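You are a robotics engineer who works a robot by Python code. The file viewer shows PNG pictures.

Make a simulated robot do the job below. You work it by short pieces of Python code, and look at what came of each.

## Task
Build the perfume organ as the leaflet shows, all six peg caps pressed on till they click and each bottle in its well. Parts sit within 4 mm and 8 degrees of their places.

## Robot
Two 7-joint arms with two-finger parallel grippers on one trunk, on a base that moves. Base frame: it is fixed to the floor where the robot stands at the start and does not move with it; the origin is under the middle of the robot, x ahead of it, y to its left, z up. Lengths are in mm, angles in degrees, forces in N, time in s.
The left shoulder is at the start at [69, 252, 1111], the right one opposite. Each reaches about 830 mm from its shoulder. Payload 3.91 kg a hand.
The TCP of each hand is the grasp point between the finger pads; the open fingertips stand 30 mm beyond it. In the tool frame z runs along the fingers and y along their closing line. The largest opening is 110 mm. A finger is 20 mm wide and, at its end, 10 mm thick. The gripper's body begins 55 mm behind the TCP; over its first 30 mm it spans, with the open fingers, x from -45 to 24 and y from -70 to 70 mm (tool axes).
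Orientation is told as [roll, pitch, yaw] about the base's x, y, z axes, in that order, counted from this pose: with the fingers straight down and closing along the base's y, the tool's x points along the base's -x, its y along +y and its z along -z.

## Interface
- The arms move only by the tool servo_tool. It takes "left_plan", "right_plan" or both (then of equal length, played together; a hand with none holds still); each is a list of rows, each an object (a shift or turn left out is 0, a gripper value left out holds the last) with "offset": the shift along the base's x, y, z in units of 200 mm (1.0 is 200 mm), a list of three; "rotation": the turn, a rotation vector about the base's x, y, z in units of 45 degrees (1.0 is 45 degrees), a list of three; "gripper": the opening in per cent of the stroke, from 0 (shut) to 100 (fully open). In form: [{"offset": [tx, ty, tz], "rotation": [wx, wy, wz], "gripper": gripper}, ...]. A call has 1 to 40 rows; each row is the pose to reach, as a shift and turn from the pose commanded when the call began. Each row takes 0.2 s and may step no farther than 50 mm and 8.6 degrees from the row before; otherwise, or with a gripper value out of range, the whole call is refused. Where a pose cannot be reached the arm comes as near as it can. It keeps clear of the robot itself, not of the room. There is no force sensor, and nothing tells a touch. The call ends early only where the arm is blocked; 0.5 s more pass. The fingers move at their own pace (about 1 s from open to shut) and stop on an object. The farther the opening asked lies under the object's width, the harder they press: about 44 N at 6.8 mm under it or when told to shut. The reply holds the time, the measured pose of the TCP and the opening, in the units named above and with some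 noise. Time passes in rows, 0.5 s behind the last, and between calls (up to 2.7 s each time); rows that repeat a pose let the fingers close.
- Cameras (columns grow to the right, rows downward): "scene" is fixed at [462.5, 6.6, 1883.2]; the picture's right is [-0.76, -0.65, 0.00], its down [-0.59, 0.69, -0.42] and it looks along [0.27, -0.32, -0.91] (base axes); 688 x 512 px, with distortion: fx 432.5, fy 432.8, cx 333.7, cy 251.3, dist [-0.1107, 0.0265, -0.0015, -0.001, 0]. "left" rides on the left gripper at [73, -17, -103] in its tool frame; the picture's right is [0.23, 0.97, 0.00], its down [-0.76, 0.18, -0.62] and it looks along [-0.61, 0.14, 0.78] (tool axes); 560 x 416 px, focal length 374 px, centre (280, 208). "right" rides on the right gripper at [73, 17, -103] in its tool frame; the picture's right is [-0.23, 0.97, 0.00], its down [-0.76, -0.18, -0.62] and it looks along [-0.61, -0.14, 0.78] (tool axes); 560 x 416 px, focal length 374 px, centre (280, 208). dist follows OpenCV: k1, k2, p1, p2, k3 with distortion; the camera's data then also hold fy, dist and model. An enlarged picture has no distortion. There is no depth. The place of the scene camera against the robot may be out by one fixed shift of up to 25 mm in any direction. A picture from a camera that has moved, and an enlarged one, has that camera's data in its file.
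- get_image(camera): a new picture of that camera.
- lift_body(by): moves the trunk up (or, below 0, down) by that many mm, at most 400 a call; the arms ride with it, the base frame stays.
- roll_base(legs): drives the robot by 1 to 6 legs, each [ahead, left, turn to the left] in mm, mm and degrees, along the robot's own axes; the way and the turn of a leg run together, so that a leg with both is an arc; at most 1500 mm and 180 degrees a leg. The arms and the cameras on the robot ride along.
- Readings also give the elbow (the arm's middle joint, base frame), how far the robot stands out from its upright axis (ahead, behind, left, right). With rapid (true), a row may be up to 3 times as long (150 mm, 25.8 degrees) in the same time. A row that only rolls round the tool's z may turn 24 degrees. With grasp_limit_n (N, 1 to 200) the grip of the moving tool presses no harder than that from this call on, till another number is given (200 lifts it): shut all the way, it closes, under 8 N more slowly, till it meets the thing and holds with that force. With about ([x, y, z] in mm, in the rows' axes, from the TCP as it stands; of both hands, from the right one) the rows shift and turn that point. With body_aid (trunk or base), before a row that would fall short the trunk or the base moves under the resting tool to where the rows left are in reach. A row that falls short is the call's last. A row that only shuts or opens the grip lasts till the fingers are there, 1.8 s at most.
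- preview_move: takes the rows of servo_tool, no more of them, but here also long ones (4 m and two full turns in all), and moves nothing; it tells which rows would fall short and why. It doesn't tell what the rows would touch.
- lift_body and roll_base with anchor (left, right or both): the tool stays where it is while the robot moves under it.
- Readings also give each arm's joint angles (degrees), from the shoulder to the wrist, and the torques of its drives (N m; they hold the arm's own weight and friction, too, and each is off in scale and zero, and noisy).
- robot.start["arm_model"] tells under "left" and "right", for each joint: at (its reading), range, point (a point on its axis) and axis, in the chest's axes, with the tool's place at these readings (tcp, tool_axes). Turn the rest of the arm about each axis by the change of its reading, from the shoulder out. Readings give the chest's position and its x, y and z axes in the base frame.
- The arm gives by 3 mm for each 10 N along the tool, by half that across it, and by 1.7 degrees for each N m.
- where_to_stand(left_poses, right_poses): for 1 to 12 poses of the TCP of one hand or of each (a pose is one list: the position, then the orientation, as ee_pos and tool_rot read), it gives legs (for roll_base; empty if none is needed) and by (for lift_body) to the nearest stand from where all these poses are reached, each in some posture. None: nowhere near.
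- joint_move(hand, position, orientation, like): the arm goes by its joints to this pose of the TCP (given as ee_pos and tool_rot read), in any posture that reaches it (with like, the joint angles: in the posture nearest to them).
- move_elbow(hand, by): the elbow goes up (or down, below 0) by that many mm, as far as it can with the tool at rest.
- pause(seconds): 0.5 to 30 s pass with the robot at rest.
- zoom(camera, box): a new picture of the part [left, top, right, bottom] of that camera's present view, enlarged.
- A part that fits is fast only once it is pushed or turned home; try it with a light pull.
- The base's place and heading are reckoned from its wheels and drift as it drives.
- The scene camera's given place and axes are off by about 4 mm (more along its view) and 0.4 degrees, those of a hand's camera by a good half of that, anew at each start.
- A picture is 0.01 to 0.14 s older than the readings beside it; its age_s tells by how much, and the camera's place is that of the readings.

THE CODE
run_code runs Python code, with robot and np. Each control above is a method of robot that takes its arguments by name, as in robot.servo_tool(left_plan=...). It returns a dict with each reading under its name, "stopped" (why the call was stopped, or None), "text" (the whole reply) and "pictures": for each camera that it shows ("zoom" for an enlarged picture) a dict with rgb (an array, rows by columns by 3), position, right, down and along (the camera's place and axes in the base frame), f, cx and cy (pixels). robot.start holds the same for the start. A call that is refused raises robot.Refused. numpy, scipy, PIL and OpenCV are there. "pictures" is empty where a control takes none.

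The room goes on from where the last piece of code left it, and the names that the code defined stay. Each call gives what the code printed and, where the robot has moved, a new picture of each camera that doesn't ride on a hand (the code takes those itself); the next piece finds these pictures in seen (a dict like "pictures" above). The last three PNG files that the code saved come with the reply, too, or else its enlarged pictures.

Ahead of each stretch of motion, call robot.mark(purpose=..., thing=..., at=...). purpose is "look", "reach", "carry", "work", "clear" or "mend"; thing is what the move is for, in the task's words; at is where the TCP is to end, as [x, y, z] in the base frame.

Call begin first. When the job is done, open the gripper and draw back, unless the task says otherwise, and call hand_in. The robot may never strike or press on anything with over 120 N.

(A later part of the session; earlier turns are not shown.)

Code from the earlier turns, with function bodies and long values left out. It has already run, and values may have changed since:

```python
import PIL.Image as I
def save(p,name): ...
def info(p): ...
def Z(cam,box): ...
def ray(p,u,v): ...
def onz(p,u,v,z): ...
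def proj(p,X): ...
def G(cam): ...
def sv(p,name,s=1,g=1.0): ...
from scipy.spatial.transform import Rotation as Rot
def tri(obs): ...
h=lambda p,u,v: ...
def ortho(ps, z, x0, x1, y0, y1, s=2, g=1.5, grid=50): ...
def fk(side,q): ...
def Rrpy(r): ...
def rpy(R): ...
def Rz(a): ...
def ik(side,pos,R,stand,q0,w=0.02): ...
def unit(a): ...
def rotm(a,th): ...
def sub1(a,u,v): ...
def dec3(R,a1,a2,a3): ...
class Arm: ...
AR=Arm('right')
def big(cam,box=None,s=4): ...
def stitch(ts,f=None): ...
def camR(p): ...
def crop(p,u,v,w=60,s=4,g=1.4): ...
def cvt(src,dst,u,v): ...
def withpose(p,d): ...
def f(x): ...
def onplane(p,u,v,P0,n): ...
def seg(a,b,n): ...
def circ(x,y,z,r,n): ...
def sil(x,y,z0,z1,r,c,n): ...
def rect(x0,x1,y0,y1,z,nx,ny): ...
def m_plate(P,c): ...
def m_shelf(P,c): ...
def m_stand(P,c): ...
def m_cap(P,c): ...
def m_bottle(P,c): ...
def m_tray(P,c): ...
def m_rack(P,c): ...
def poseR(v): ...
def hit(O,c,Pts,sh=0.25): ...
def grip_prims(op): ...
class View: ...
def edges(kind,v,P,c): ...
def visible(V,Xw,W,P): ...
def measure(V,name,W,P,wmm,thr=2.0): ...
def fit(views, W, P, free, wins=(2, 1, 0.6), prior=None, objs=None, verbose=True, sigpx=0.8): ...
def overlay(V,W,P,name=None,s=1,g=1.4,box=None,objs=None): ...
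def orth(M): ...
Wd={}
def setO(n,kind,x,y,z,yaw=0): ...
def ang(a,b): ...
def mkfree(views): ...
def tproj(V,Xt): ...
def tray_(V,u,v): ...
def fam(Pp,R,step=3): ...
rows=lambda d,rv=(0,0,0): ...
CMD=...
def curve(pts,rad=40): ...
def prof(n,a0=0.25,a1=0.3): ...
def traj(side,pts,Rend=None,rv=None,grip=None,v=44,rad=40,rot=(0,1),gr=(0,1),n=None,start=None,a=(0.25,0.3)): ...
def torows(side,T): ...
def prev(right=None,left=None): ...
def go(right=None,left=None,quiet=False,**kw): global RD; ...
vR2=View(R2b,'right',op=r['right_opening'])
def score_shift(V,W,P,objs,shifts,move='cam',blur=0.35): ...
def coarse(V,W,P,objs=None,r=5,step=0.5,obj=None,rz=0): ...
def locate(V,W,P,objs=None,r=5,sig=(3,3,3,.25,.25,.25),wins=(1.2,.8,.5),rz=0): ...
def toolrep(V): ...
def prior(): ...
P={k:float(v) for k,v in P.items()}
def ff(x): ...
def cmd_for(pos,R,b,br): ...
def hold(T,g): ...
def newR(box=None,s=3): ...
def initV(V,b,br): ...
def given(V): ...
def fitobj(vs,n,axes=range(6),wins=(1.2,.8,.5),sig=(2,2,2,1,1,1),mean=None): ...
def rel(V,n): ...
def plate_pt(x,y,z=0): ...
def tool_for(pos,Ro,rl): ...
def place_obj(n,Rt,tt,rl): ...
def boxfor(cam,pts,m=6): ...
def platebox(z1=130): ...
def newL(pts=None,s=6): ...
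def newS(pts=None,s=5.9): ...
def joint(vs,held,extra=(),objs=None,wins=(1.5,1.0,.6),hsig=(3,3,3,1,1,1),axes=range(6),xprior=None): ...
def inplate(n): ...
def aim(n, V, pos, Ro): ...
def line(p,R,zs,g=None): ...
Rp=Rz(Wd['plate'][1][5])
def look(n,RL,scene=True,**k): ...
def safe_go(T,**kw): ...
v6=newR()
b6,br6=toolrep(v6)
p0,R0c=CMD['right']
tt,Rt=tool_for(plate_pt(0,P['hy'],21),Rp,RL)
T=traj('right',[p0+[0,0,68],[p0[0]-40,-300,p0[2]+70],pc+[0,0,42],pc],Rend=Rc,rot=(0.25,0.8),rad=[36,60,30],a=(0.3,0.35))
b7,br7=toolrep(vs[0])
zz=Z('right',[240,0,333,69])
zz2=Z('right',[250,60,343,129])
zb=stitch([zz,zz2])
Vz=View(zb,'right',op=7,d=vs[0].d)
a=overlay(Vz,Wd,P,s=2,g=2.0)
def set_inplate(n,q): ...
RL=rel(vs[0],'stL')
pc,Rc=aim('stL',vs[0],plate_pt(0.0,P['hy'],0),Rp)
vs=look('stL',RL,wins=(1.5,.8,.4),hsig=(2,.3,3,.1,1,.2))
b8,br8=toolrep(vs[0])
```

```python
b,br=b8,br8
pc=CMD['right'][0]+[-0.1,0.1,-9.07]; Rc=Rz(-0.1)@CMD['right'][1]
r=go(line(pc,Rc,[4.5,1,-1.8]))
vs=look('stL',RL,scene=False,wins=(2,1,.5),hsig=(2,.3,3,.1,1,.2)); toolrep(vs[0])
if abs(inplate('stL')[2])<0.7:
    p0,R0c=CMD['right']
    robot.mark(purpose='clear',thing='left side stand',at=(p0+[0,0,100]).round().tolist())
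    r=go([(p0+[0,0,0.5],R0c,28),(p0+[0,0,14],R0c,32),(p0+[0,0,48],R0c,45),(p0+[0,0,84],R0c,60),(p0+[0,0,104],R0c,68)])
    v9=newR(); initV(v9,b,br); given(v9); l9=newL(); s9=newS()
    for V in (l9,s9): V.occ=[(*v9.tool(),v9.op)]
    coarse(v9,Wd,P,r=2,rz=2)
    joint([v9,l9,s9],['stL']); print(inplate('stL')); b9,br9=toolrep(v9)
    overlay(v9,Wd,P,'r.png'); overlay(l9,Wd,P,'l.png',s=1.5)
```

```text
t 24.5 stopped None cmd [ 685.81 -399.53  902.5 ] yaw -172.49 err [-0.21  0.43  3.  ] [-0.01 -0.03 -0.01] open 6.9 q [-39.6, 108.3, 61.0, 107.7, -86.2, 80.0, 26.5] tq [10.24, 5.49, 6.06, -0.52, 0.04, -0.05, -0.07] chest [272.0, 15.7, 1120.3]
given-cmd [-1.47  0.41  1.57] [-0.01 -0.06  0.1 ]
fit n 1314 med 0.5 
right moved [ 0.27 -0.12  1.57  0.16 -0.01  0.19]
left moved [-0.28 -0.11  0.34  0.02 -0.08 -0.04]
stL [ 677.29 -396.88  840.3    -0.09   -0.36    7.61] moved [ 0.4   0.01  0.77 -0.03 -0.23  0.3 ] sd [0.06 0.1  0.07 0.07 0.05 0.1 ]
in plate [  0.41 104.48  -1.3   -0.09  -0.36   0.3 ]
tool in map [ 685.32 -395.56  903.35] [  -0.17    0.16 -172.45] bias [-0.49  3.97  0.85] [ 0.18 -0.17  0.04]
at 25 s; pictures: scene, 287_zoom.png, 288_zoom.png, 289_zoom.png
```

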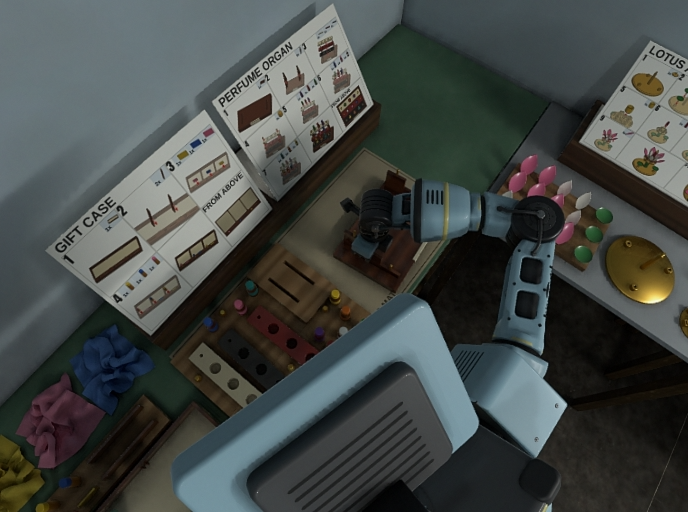

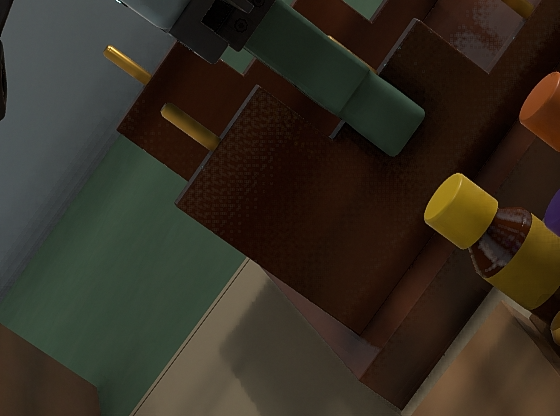

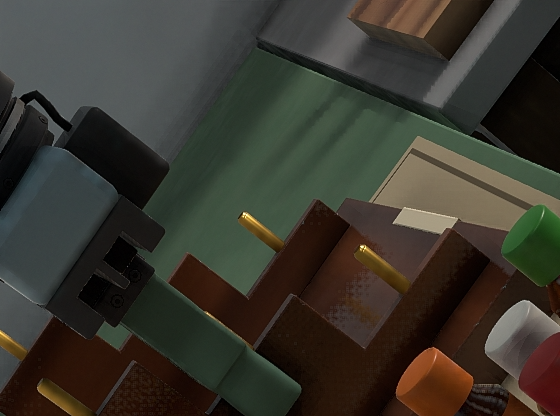

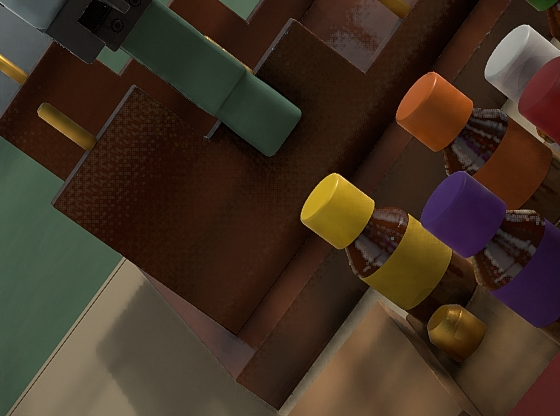

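```python
set_inplate('stL',[0.4,104.45,-0.2,0,-0.2,0.1])
p0,R0c=CMD['right']
robot.mark(purpose='clear',thing='left side stand',at=(p0+[0,0,100]).round().tolist())
r=go([(p0+[0,0,0.5],R0c,28),(p0+[0,0,14],R0c,32),(p0+[0,0,48],R0c,42),(p0+[0,0,84],R0c,52),(p0+[0,0,102],R0c,56)])
v9=newR(); initV(v9,b,br); given(v9); l9=newL(); s9=newS()
for V in (l9,s9): V.occ=[(*v9.tool(),v9.op)]
coarse(v9,Wd,P,r=2,rz=2)
joint([v9,l9,s9],['stL']); print(inplate('stL')); b9,br9=toolrep(v9)
overlay(v9,Wd,P,'r.png'); overlay(l9,Wd,P,'l.png',s=1.5)
for (u,v) in [(986,359.3),(1046,348),(1068,362),(1085,400),(1099,449),(1142,451),(1177,548),(1256,722)]:
    o,d=tray_(vR2,u,v); print((o+d*(10-o[0])/d[0]-[0,34.1/2,0]).round(1))
```

```text
t 26.2 stopped None cmd [ 685.81 -399.53 1004.5 ] yaw -172.49 err [-1.21  0.13  0.6 ] [ 0.   -0.13 -0.01] open 55.9 q [-27.8, 109.2, 63.9, 105.9, -78.4, 92.5, 25.5] tq [11.99, 7.74, 7.57, -1.46, 0.01, 0.08, -0.06] chest [272.3, 15.6, 1120.2]
given-cmd [-1.2   0.86 -0.09] [ 0.02 -0.25  0.03]
fit n 2535 med 0.5 
right moved [ 0.35  0.74  0.44 -0.04 -0.08  0.19]
left moved [ 0.18  0.19  0.52  0.02 -0.04 -0.06]
scene moved [ 0.04  0.05  0.17 -0.01 -0.01 -0.03]
stL [ 677.19 -397.11  841.91   -0.46   -0.1     7.54] moved [-0.09 -0.21  0.51 -0.46  0.1   0.12] sd [0.04 0.08 0.04 0.08 0.03 0.05]
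[  0.28 104.25   0.31  -0.46  -0.1    0.22]
tool in map [ 685.53 -395.08 1004.11] [   0.04    0.21 -172.45] bias [-0.28  4.45 -0.39] [-0.02 -0.24  0.04]
[10.   0.9 29.2]
[10.   8.5 28.8]
[10.  10.5 23.8]
[10.  10.9 13.6]
[10.  10.5  2.5]
[10.  14.7  0.4]
[ 10.   14.2 -17.6]
[ 10.   14.7 -41.4]
at 26 s; pictures: scene, r.png, l.png
```

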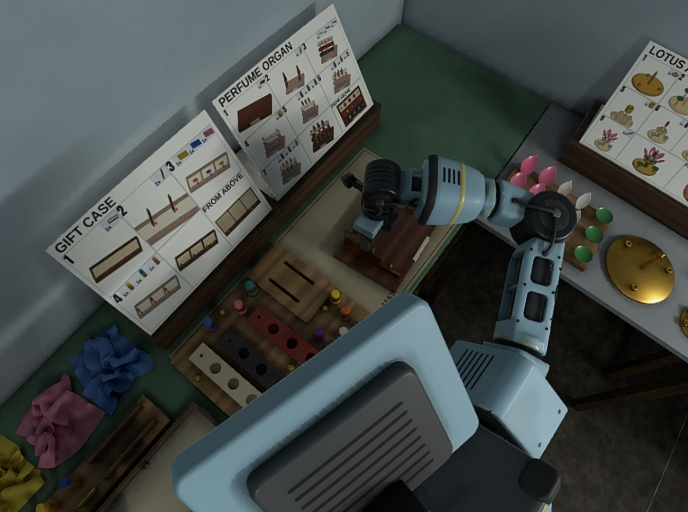

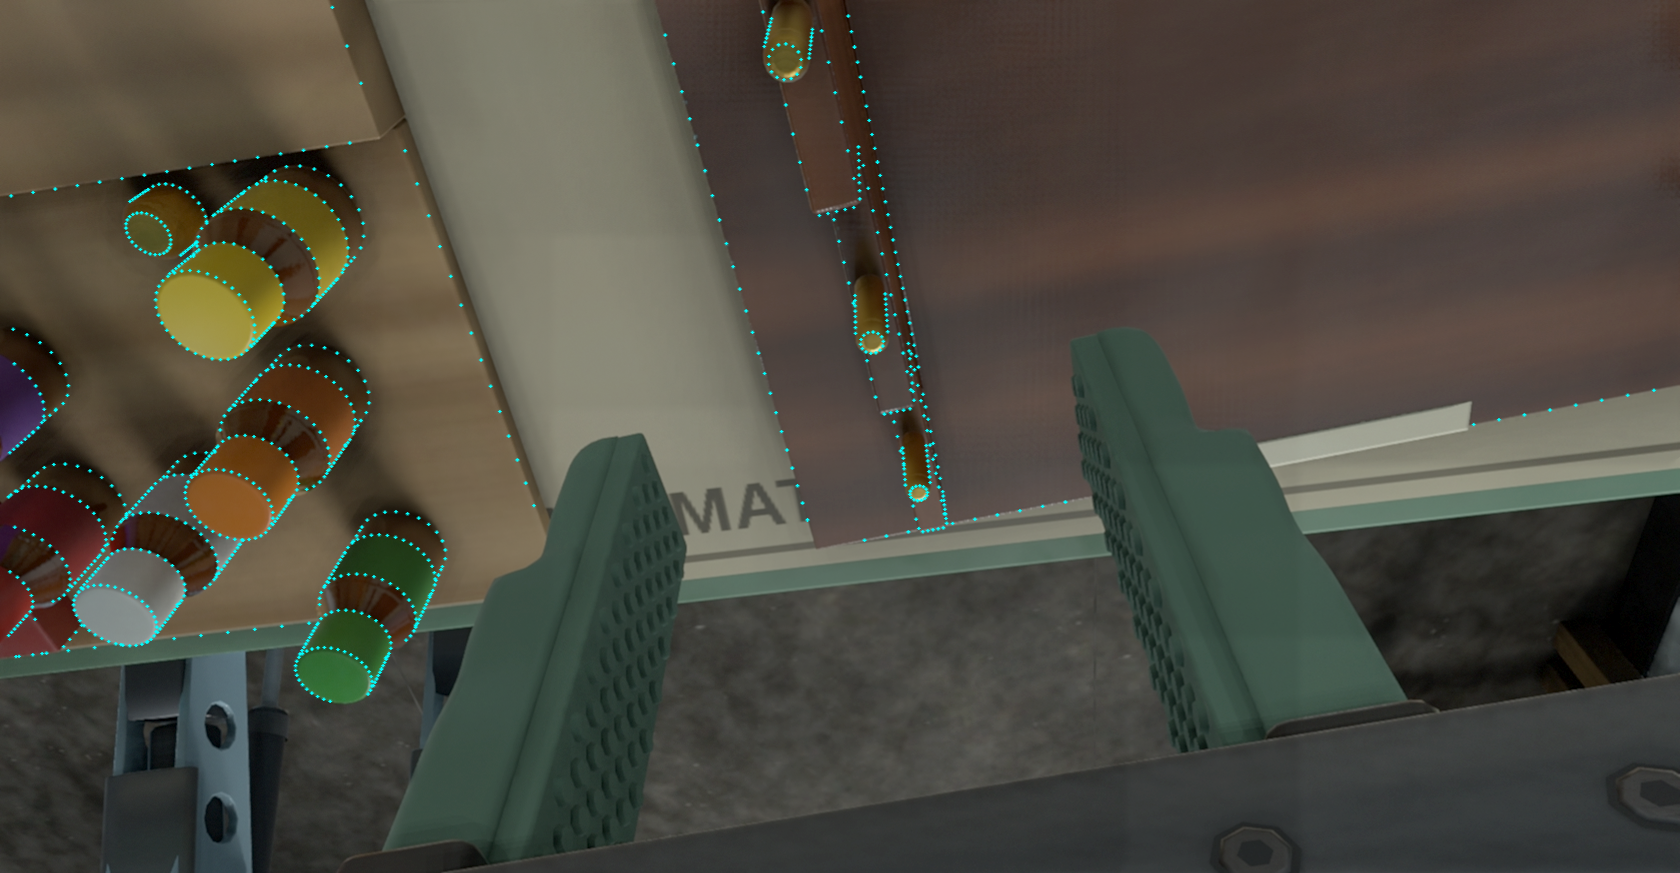

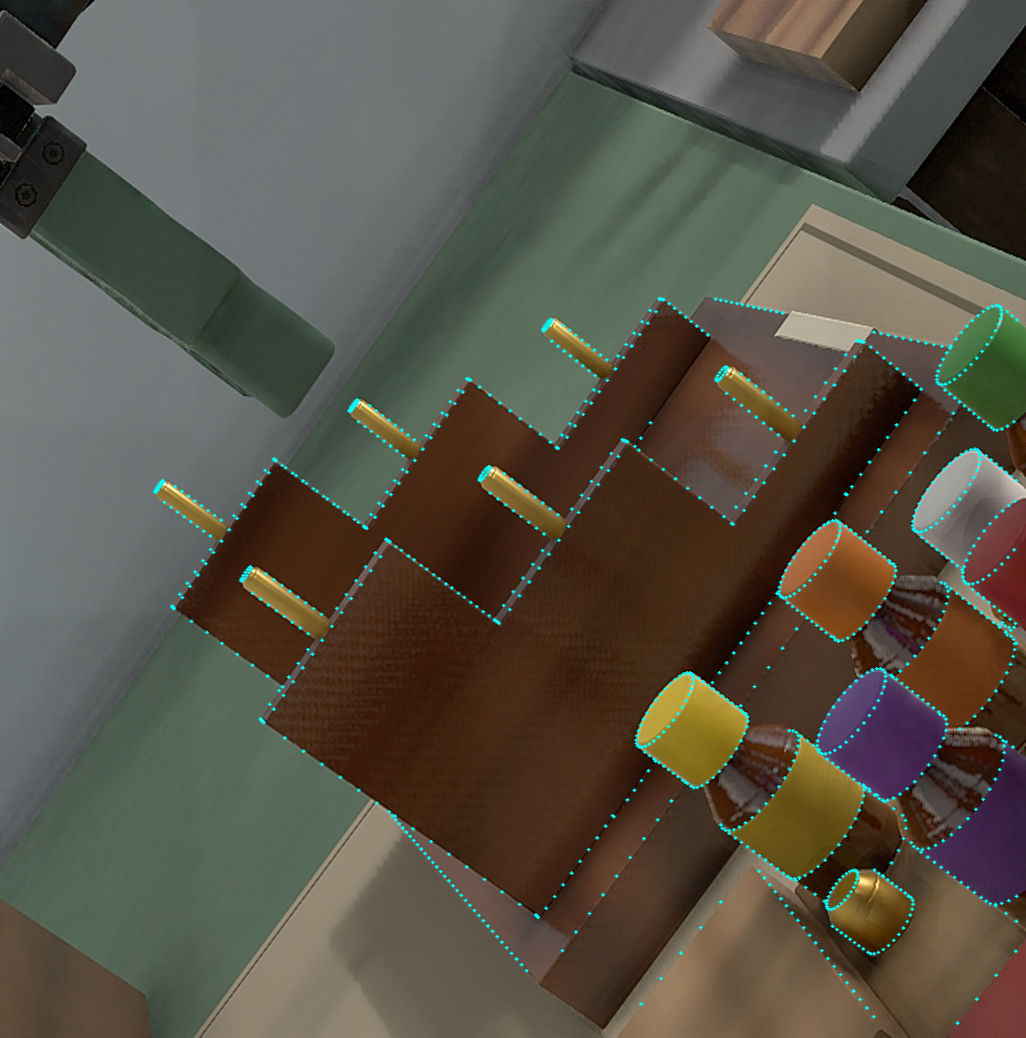

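```python
qn=np.array(RD['right_joint angles']); cp=np.array(RD['chest position']); ca=np.array(RD['chest axes']).T
def sim(qa,qb,n=21):
    out=[]
    for t in np.linspace(0,1,n):
        p,R,Pj=fk('right',qa+(qb-qa)*t); out.append((ca@p+cp,ca@R,ca@Pj[3]+cp))
    return out
for tgt,yaw in (((700,-20,1000),-179.5),((700,-20,1000),0.5),((700,-60,1040),-179.5),((690,-200,1040),-179.5)):
    Q,E,M=AR.sols(tgt,Rrpy([0,0,yaw]),(222,15.5,0)); m=M.min(1); ok=np.where((m>4)&(Q[:,1]<88)&(Q[:,5]>0)&(Q[:,2]<0))[0]
    print(tgt,yaw)
    for i in ok[::2]:
        S_=sim(qn,Q[i]); Pp=np.array([s[0] for s in S_]); u=unit(Pp[-1]-Pp[0]); dv=np.linalg.norm(np.cross(Pp-Pp[0],u),axis=1).max(); tilt=max(np.degrees(np.arccos(-s[1][2,2])) for s in S_)
        print('  ',Q[i].round(),E[i].round(),'m',m[i].round(),'dev',dv.round(),'zmin',Pp[:,2].min().round(),'zmax',Pp[:,2].max().round(),'xmax',Pp[:,0].max().round(),'tilt',round(tilt),'elb zmin',min(s[2][2] for s in S_).round())
```

```text
(700, -20, 1000) -179.5
code41:12: RuntimeWarning: invalid value encountered in arccos
  S_=sim(qn,Q[i]); Pp=np.array([s[0] for s in S_]); u=unit(Pp[-1]-Pp[0]); dv=np.linalg.norm(np.cross(Pp-Pp[0],u),axis=1).max(); tilt=max(np.degrees(np.arccos(-s[1][2,2])) for s in S_)
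Traceback (most recent call last):
  File "code41", line 13, in <module>
    print('  ',Q[i].round(),E[i].round(),'m',m[i].round(),'dev',dv.round(),'zmin',Pp[:,2].min().round(),'zmax',Pp[:,2].max().round(),'xmax',Pp[:,0].max().round(),'tilt',round(tilt),'elb zmin',min(s[2][2] for s in S_).round())
                                                                                                                                                                         ~~~~~^^^^^^
ValueError: cannot convert float NaN to integer
at 26 s; pictures: none, as the robot has not moved
```

```python
def stats(qa,qb):
    S_=sim(qa,qb); Pp=np.array([s[0] for s in S_]); u=unit(Pp[-1]-Pp[0]); dv=np.linalg.norm(np.cross(Pp-Pp[0],u),axis=1).max(); tilt=max(np.degrees(np.arccos(np.clip(-s[1][2,2],-1,1))) for s in S_)
    return f"dev {dv:.0f} z {Pp[:,2].min():.0f}..{Pp[:,2].max():.0f} x {Pp[:,0].min():.0f}..{Pp[:,0].max():.0f} tilt {tilt:.0f} elbz {min(s[2][2] for s in S_):.0f}"
for tgt,yaw in (((700,-20,1000),-179.5),((700,-20,1000),0.5),((690,-200,1040),-179.5),((686,-400,1005),-172.5),((690,-300,1040),-172.5)):
    Q,E,M=AR.sols(tgt,Rrpy([0,0,yaw]),(222,15.5,0)); m=M.min(1); ok=np.where((m>3)&(Q[:,1]<88)&(Q[:,5]>0)&(Q[:,2]<0))[0]
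    print(tgt,yaw)
    for i in ok[::2]: print('  ',Q[i].round(),E[i].round(),'m',m[i].round(),stats(qn,Q[i]))
```

```text
(700, -20, 1000) -179.5
   [ 148.   15. -113.   97.  -62.   74.   72.] [ 583. -296. 1262.] m 22.0 dev 94 z 909..1004 x 638..713 tilt 49 elbz 980
   [ 141.   17. -104.   97.  -69.   81.   75.] [ 596. -308. 1228.] m 29.0 dev 100 z 904..1004 x 634..715 tilt 45 elbz 977
   [134.  19. -95.  97. -76.  88.  77.] [ 606. -314. 1191.] m 27.0 dev 106 z 897..1004 x 631..716 tilt 41 elbz 971
   [126.  19. -85.  97. -82.  96.  79.] [ 613. -314. 1154.] m 19.0 dev 115 z 890..1005 x 626..716 tilt 37 elbz 962
   [119.  17. -76.  97. -88. 104.  79.] [ 617. -308. 1116.] m 11.0 dev 125 z 880..1005 x 619..716 tilt 35 elbz 950
   [112.  15. -67.  97. -95. 111.  79.] [ 618. -297. 1080.] m 4.0 dev 136 z 869..1005 x 612..715 tilt 32 elbz 935
   [ 164.    5. -133.   97.  -41.   59.   59.] [ 542. -245. 1330.] m 6.0 dev 85 z 919..1004 x 640..704 tilt 62 elbz 975
   [ 158.   10. -125.   97.  -50.   64.   65.] [ 560. -269. 1306.] m 12.0 dev 89 z 915..1004 x 640..708 tilt 56 elbz 979
   [ 152.   14. -117.   97.  -59.   71.   70.] [ 575. -289. 1278.] m 18.0 dev 92 z 912..1004 x 639..712 tilt 51 elbz 980
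(700, -20, 1000) 0.5
   [ 148.   15. -113.   97.  -62.   74. -108.] [ 583. -296. 1262.] m 22.0 dev 95 z 909..1004 x 637..713 tilt 49 elbz 980
   [ 141.   17. -104.   97.  -69.   81. -105.] [ 596. -308. 1228.] m 29.0 dev 100 z 904..1004 x 634..715 tilt 45 elbz 977
   [ 134.   19.  -95.   97.  -76.   88. -103.] [ 606. -314. 1191.] m 27.0 dev 106 z 897..1004 x 631..716 tilt 41 elbz 971
   [ 126.   19.  -85.   97.  -82.   96. -101.] [ 613. -314. 1154.] m 19.0 dev 115 z 890..1005 x 626..716 tilt 37 elbz 962
   [ 119.   17.  -76.   97.  -88.  104. -101.] [ 617. -308. 1116.] m 11.0 dev 125 z 880..1005 x 619..716 tilt 35 elbz 950
   [ 112.   15.  -67.   97.  -95.  111. -101.] [ 618. -297. 1080.] m 4.0 dev 136 z 869..1005 x 612..715 tilt 32 elbz 935
   [ 164.    5. -133.   97.  -41.   59. -121.] [ 542. -245. 1330.] m 6.0 dev 86 z 919..1004 x 640..704 tilt 62 elbz 975
   [ 158.   10. -125.   97.  -50.   64. -115.] [ 560. -269. 1306.] m 12.0 dev 89 z 915..1004 x 640..708 tilt 56 elbz 979
   [ 152.   14. -117.   97.  -59.   71. -110.] [ 575. -289. 1278.] m 18.0 dev 92 z 912..1004 x 639..712 tilt 51 elbz 980
(690, -200, 1040) -179.5
   [ 158.   43. -119.  110.  -64.   81.   57.] [ 503. -444. 1264.] m 12.0 dev 64 z 950..1041 x 634..689 tilt 33 elbz 1047
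   [ 148.   46. -105.  110.  -70.   89.   60.] [ 516. -455. 1225.] m 22.0 dev 61 z 953..1041 x 630..689 tilt 29 elbz 1046
   [136.  47. -91. 110. -75.  97.  63.] [ 529. -459. 1184.] m 18.0 dev 61 z 954..1041 x 626..689 tilt 25 elbz 1041
   [125.  46. -76. 110. -80. 105.  65.] [ 541. -456. 1144.] m 10.0 dev 65 z 953..1041 x 621..689 tilt 23 elbz 1028
   [ 166.   38. -130.  110.  -58.   74.   53.] [ 491. -425. 1300.] m 4.0 dev 70 z 946..1041 x 636..689 tilt 38 elbz 1043
(686, -400, 1005) -172.5
   [ 161.   69. -127.  105.  -76.   89.   24.] [ 410. -538. 1193.] m 9.0 dev 104 z 948..1012 x 624..686 tilt 16 elbz 1097
   [ 140.   72. -101.  105.  -81.   97.   26.] [ 416. -543. 1153.] m 18.0 dev 112 z 963..1016 x 622..686 tilt 11 elbz 1096
   [116.  71. -72. 105. -87. 105.  27.] [ 425. -543. 1113.] m 10.0 dev 118 z 973..1018 x 620..686 tilt 8 elbz 1084
(690, -300, 1040) -172.5
   [ 162.   56. -124.  109.  -68.   86.   38.] [ 454. -499. 1238.] m 8.0 dev 61 z 956..1041 x 630..690 tilt 25 elbz 1076
   [ 148.   59. -106.  109.  -73.   94.   41.] [ 464. -508. 1198.] m 21.0 dev 56 z 964..1041 x 626..690 tilt 20 elbz 1076
   [133.  60. -86. 109. -78. 102.  43.] [ 476. -510. 1158.] m 13.0 dev 61 z 971..1041 x 622..690 tilt 17 elbz 1069
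   [118.  58. -67. 109. -83. 111.  44.] [ 489. -506. 1118.] m 4.0 dev 66 z 973..1041 x 617..690 tilt 14 elbz 1054
at 26 s; pictures: none, as the robot has not moved
```

```python
sK=Wd['shK'][1]; gK=np.array([sK[0],sK[1],828.4+2.5+30])
robot.mark(purpose='reach',thing='black shelf',at=gK.round().tolist())
T=traj('right',[[688,-350,1045],[692,-270,1062]],rad=40,Rend=Rrpy([0,0,-176]),a=(0.3,0.3))
r=safe_go(T)
qn=np.array(RD['right_joint angles'])
for tgt in ((701,-20,1010),(701,-20,1040)):
    Q,E,M=AR.sols(tgt,Rrpy([0,0,-179.5]),(222,15.5,0)); m=M.min(1); ok=np.where((m>3)&(Q[:,1]<88)&(Q[:,5]>0)&(Q[:,2]<0))[0]
    for i in ok[::2]: print('  ',Q[i].round(),E[i].round(),'m',m[i].round(),stats(qn,Q[i]))
```

```text
preview 5 rows: every row is in reach
t 27.5 stopped None cmd [ 692. -270. 1062.] yaw -176.00 err [-1.7  1.2  0.9] [-0.01  0.1   0.2 ] open 55.9 q [-26.0, 126.0, 70.3, 107.9, -68.3, 92.9, 46.9] tq [13.88, 4.31, 7.21, -2.69, 0.02, -0.09, -0.07] chest [273.4, 15.6, 1119.5]
   [ 150.   15. -113.   96.  -61.   75.   71.] [ 580. -296. 1268.] m 20.0 dev 116 z 965..1077 x 647..716 tilt 49 elbz 1010
   [ 143.   17. -104.   96.  -68.   82.   74.] [ 593. -307. 1234.] m 27.0 dev 124 z 957..1078 x 644..718 tilt 45 elbz 1006
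   [135.  18. -95.  96. -75.  89.  77.] [ 604. -313. 1198.] m 26.0 dev 134 z 948..1078 x 641..719 tilt 41 elbz 999
   [128.  18. -85.  96. -81.  96.  78.] [ 612. -313. 1161.] m 19.0 dev 144 z 938..1078 x 635..719 tilt 37 elbz 988
   [120.  17. -76.  96. -87. 104.  79.] [ 617. -307. 1124.] m 11.0 dev 157 z 926..1078 x 630..720 tilt 34 elbz 975
   [113.  15. -67.  96. -94. 112.  79.] [ 619. -296. 1088.] m 3.0 dev 171 z 914..1078 x 624..719 tilt 32 elbz 958
   [ 162.    8. -129.   96.  -45.   62.   61.] [ 547. -257. 1324.] m 8.0 dev 101 z 979..1076 x 649..709 tilt 60 elbz 1010
   [ 156.   12. -121.   96.  -53.   68.   66.] [ 564. -279. 1298.] m 14.0 dev 108 z 972..1077 x 649..713 tilt 54 elbz 1011
   [ 153.   15. -113.   95.  -57.   77.   69.] [ 570. -294. 1285.] m 17.0 dev 92 z 980..1080 x 646..718 tilt 51 elbz 1015
   [ 146.   17. -104.   95.  -64.   83.   72.] [ 585. -305. 1253.] m 24.0 dev 100 z 973..1081 x 644..720 tilt 46 elbz 1011
   [139.  18. -95.  95. -71.  90.  75.] [ 598. -311. 1219.] m 25.0 dev 107 z 965..1081 x 641..722 tilt 43 elbz 1005
   [131.  18. -85.  95. -77.  98.  77.] [ 609. -311. 1183.] m 17.0 dev 118 z 956..1081 x 636..723 tilt 39 elbz 994
   [124.  17. -76.  95. -84. 105.  79.] [ 616. -305. 1147.] m 10.0 dev 129 z 945..1081 x 631..723 tilt 36 elbz 981
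   [ 165.    7. -129.   95.  -41.   65.   58.] [ 534. -256. 1339.] m 5.0 dev 80 z 991..1078 x 648..709 tilt 61 elbz 1014
   [ 160.   11. -121.   95.  -49.   70.   64.] [ 553. -277. 1314.] m 10.0 dev 86 z 986..1079 x 648..713 tilt 56 elbz 1015
at 28 s; pictures: scene
```

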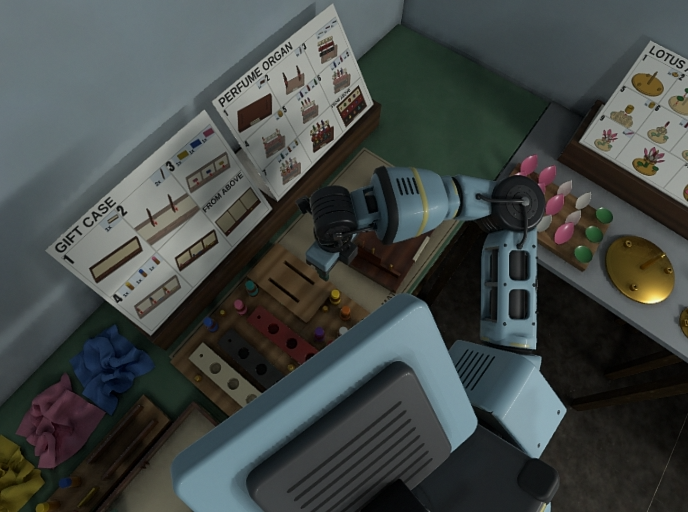

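```python
tg=[701.5,-20.2,1015]
r=robot.joint_move(hand='right',position=tg,orientation=[0,0,-179.54],like=[152,14,-115,96,-59,74,70]); RD=r
print(r['text'])
CMD['right']=[np.array(tg,float),Rrpy([0,0,-179.54])]
v10=newR(); b=np.array([0.5,4.3,0]); br=np.zeros(3); initV(v10,b,br); given(v10)
locate(v10,Wd,P,r=4,rz=2); b10,br10=toolrep(v10)
overlay(v10,Wd,P,'r.png');
s10=newS(); l10=newL(); sv(s10.p,'s.png',1.5,1.5)
```

```text
t: 34.8
left_ee_pos: [630.0, 333.8, 1066.2]
left_tool_rot: [-92.7, 24.7, -14.6]
left_opening: 110.2
left_joint angles: [82.6, 78.0, -56.6, 98.6, -4.7, 85.1, -156.7]
left_joint torques: [11.2, 8.55, 9.34, 0.23, 0.97, -0.11, 0.07]
left_elbow: [375.4, 586.5, 1068.7]
right_ee_pos: [702.8, -20.4, 1015.8]
right_tool_rot: [-0.1, 0.1, -179.6]
right_opening: 55.9
right_joint angles: [150.2, 15.1, -113.1, 96.0, -60.5, 74.7, 70.4]
right_joint torques: [17.04, 1.67, 6.32, -3.06, -0.1, 0.04, 0.02]
right_elbow: [576.7, -295.7, 1273.3]
trunk travel left (down, up): [-375.0, 139.0]
robot x, y, heading: [217.4, 13.3, 0.0]
stands out: [581.0, 299.0, 638.0, 381.0]
chest position: [273.3, 15.7, 1119.9]
chest axes: [[0.8749, 0.0021, -0.4843], [-0.0024, 1.0, 0.0001], [0.4843, 0.0011, 0.8749]]
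given-cmd [ 0.57 -1.13 -0.46] [ 0.13 -0.15 -0.09]
fit n 923 med 0.54 {'0:tray': 37, '0:shR': 103, '0:shK': 156, '0:shC': 150, '0:white': 79, '0:purple': 152, '0:red': 148, '0:c2': 60, '0:c5': 25, '0:c6': 13}
coarse (array([ 0.04, -2.06, -1.32]), 8.63, 2.86) d [-0.25 -2.71 -1.32  0.13 -0.11 -0.05] sd [0.16 0.14 0.09 0.02 0.03 0.01]
tool in map [ 701.97  -18.31 1013.56] [  -0.13    0.11 -179.59] bias [ 0.47  1.89 -1.44] [ 0.13 -0.11 -0.05]
at 35 s; pictures: scene, r.png, s.png
```

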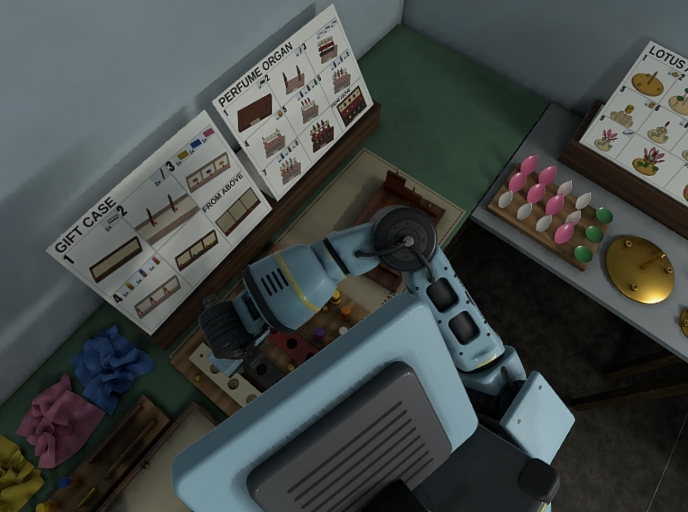

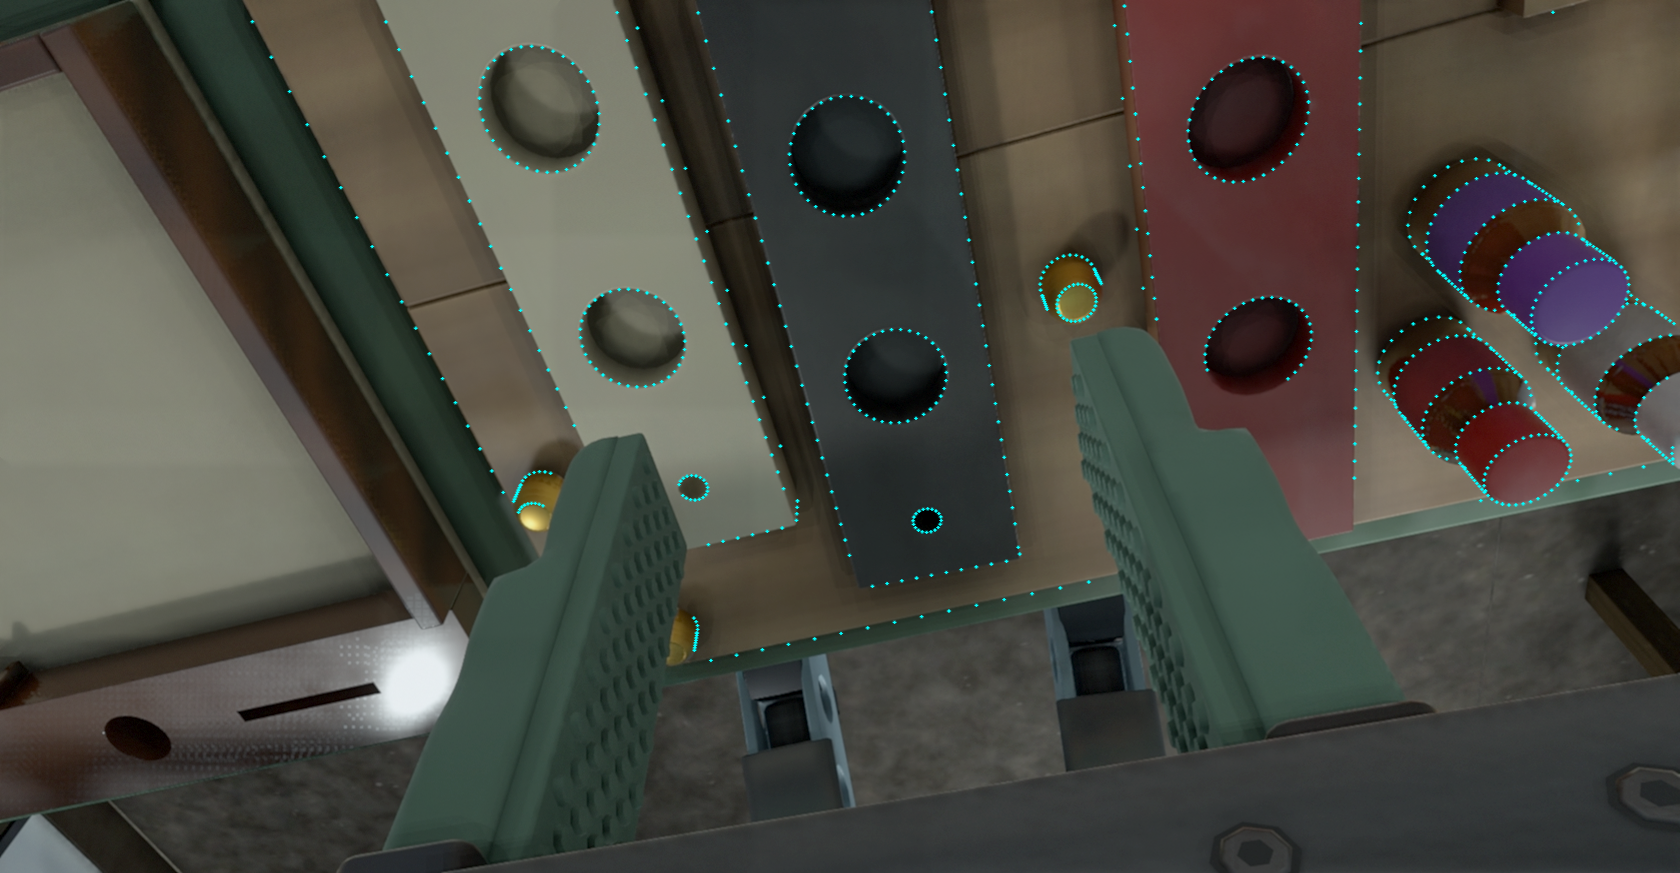

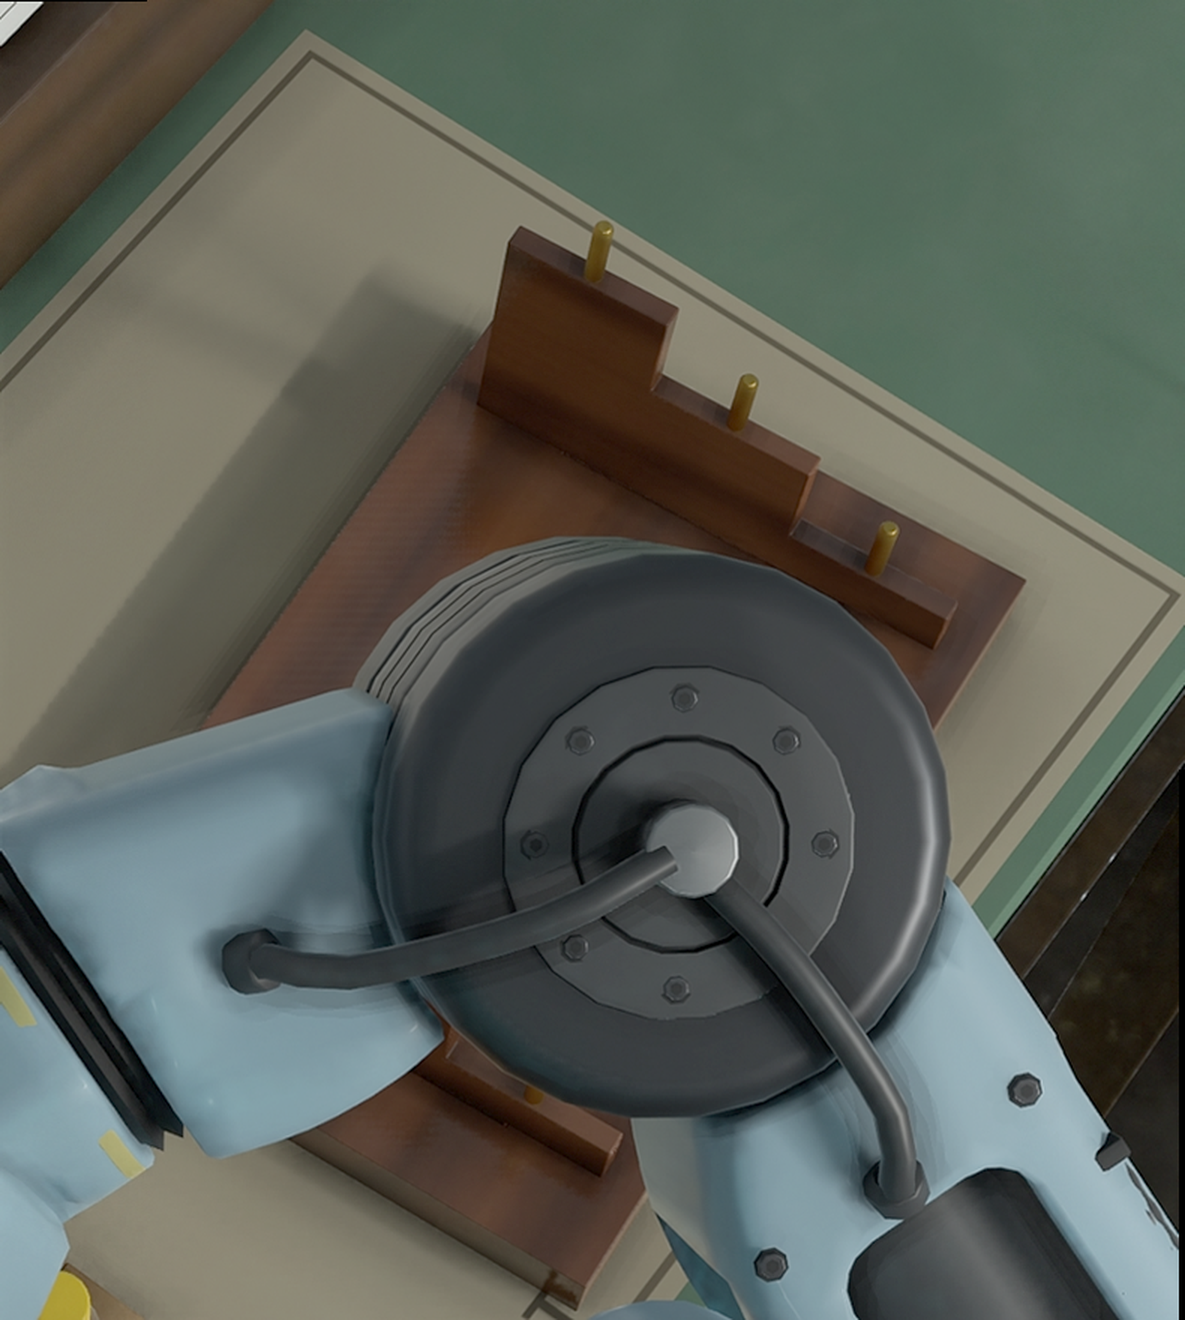

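```python
s10.masks=[[0,340,800,900]]; s10.objs=['plate','stR']; l10.objs=['plate','stR','stL','yellow','orange','green','white','purple','red']
joint([l10,s10],['stR'],wins=(1.2,.8,.5)); print(inplate('stR'))
b,br=b10,br10
gK=np.array([sK[0],sK[1],828.4+2.8+30])
pc,Rc=cmd_for(gK,Rrpy([0,0,sK[5]-90]),b,br)
T=traj('right',[pc+[0,0,19]],Rend=Rc,grip=54.4,gr=(0,0.02),a=(0.3,0.4))
r=safe_go(T)
v11=newR(); initV(v11,b,br); given(v11)
locate(v11,Wd,P,r=2,rz=2); b11,br11=toolrep(v11); print(rel(v11,'shK')[0])
overlay(v11,Wd,P,'r.png');
```

```text
fit n 1280 med 0.38 {'0:plate': 103, '0:stR': 228, '0:stL': 237, '0:yellow': 142, '0:orange': 112, '0:green': 54, '0:white': 55, '0:purple': 111, '0:red': 33, '1:plate': 29, '1:stR': 176}
left moved [ 0.21  0.12  0.19  0.01 -0.01 -0.05]
scene moved [-0.09 -0.09  0.09 -0.02  0.   -0.01]
stR [ 703.91 -604.55  841.54   -0.01    0.04    7.34] moved [-0.06 -0.37  0.13 -0.01  0.28 -0.13] sd [0.08 0.22 0.09 0.13 0.05 0.11]
[   0.38 -104.89   -0.07   -0.01    0.04    0.03]
preview 5 rows: every row is in reach
t 36.2 stopped None cmd [700.17 -17.81 881.64] yaw -179.49 err [ 0.63  1.31 -1.04] [ 0.13 -0.11 -0.11] open 54.7 q [139.5, 11.5, -121.7, 98.1, -71.6, 61.5, 75.9] tq [17.67, 1.73, 6.48, -1.99, -0.1, -0.05, 0.03] chest [273.8, 16.1, 1118.5]
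given-cmd [-0.76  0.31 -0.35] [ 0.17 -0.05 -0.21]
fit n 256 med 0.78 {'0:tray': 11, '0:shR': 61, '0:shK': 112, '0:shC': 72}
coarse (array([-1.63,  0.88, -0.28]), 9.05, 3.92) d [-1.71  0.27  0.09  0.11 -0.11 -0.11] sd [0.15 0.1  0.08 0.03 0.06 0.02]
tool in map [699.14 -15.31 880.17] [  -0.11    0.11 -179.64] bias [-1.02  2.5  -1.46] [ 0.24 -0.22 -0.16]
[ 1.42  0.69 36.56]
at 36 s; pictures: scene, r.png
```

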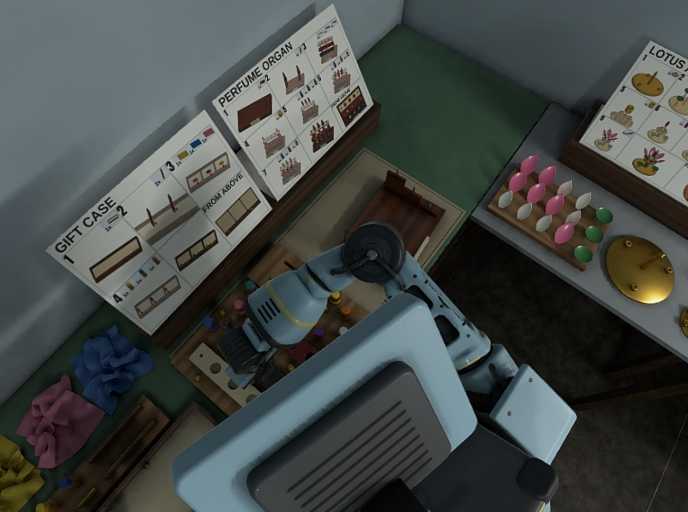

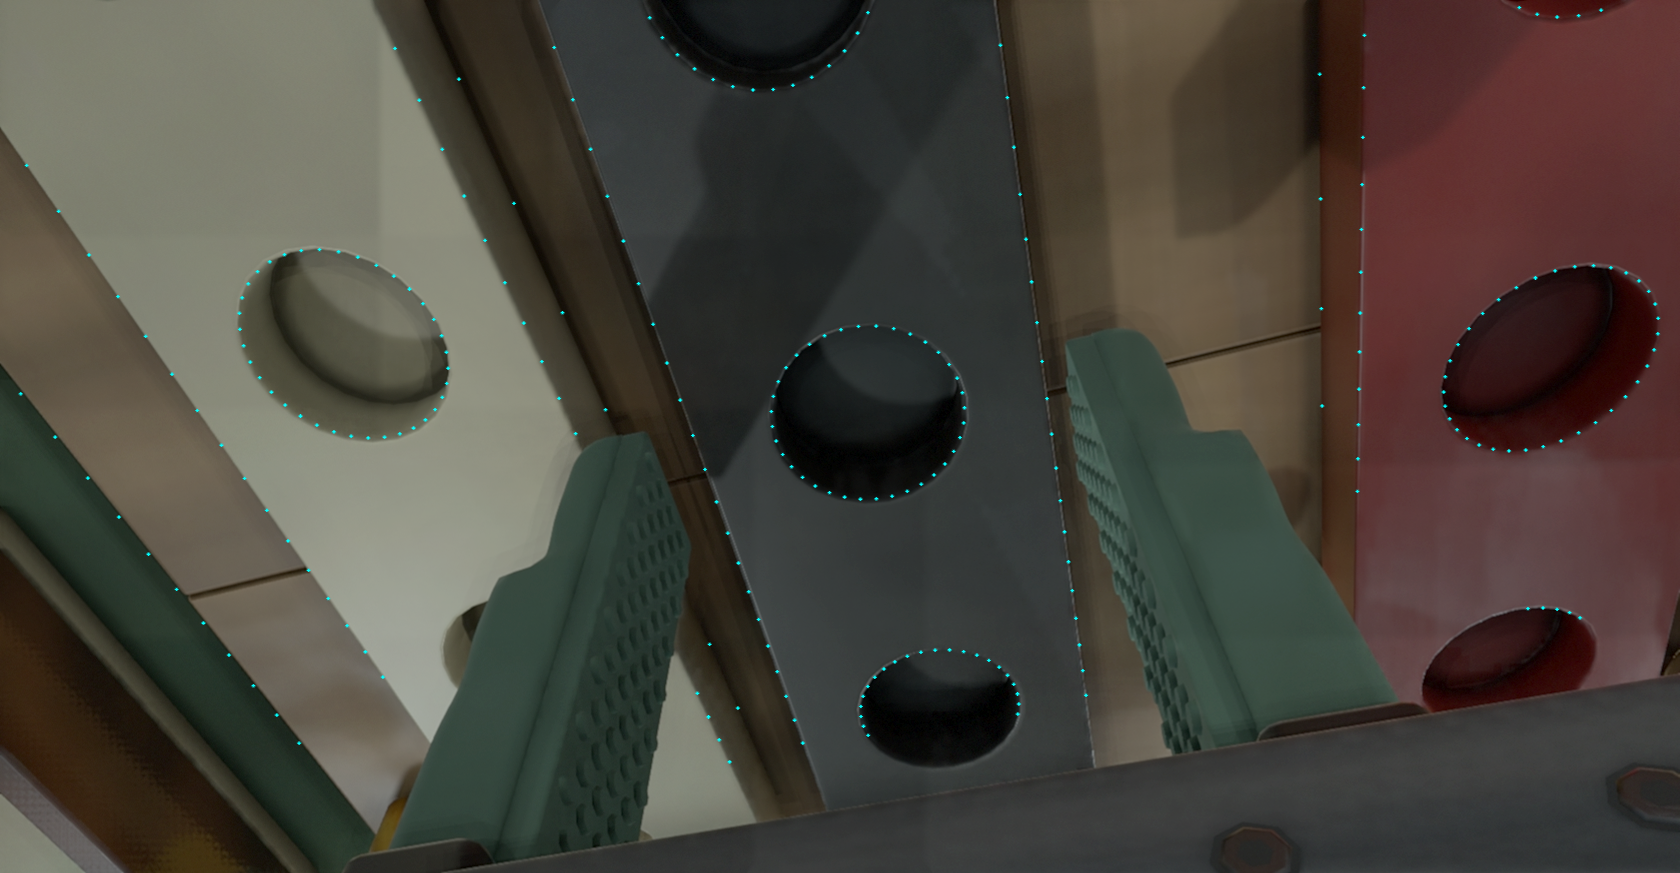

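```python
b,br=b11,br11
pc,Rc=cmd_for(gK,Rrpy([0,0,sK[5]-90]),b,br)
r=go(hold(line(pc,Rc,[12,4,0]),0))
v12=newR(); initV(v12,b,br); given(v12)
joint([v12],['shK'],axes=(0,1,5),wins=(1.2,.8,.5)); b12,br12=toolrep(v12); RL=rel(v12,'shK'); print(RL[0],Rot.from_matrix(RL[1]).as_euler('xyz',degrees=True))
overlay(v12,Wd,P,'r.png');
def pegs(i):
    out=[]
    for n in ('stL','stR'):
        v=Wd[n][1]; out.append(v[:3]+poseR(v)@[(i-1)*P['sp'],0,P['sh']+i*P['sd']+P['ph']])
    return out
for i in range(3):
    a_,b_=pegs(i); print(a_,b_,np.linalg.norm(a_-b_),ang(b_,a_)-90)
```

```text
t 38.0 stopped None cmd [701.66 -18.42 862.66] yaw -179.38 err [ 1.04 -1.58  0.74] [ 0.03  0.18 -0.32] open 49.3 q [137.5, 10.9, -122.7, 96.9, -72.8, 60.6, 75.7] tq [17.61, 1.57, 6.23, -2.05, -0.2, -0.14, 0.08] chest [273.8, 16.2, 1118.5]
given-cmd [ 0.68 -1.2  -0.65] [-0.06  0.09 -0.23]
fit n 200 med 0.9 {'0:tray': 9, '0:shR': 46, '0:shK': 78, '0:shC': 67}
right moved [ 0.9  -0.98  0.86  0.03  0.01 -0.2 ]
shK [700.58 -16.78 843.62   0.     0.   -89.67] moved [-0.05 -0.86  0.    0.    0.   -0.13] sd [0.04 0.04 0.05]
tool in map [701.57 -16.57 862.08] [  -0.03   -0.01 -179.74] bias [-0.09  1.84 -0.58] [ 0.27 -0.21 -0.36]
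[-0.99  0.21 18.46] [-179.99    0.03   89.93]
[ 622.76 -403.96  885.88] [ 649.61 -611.53  885.63] 209.3009350157877 7.370469525169241
[ 676.97 -396.5   920.87] [ 703.96 -604.52  920.5 ] 209.7620399415716 7.3936949825990155
[ 731.18 -389.05  955.87] [ 758.32 -597.51  955.36] 210.22325941967367 7.416818592639885
at 38 s; pictures: scene, r.png
```

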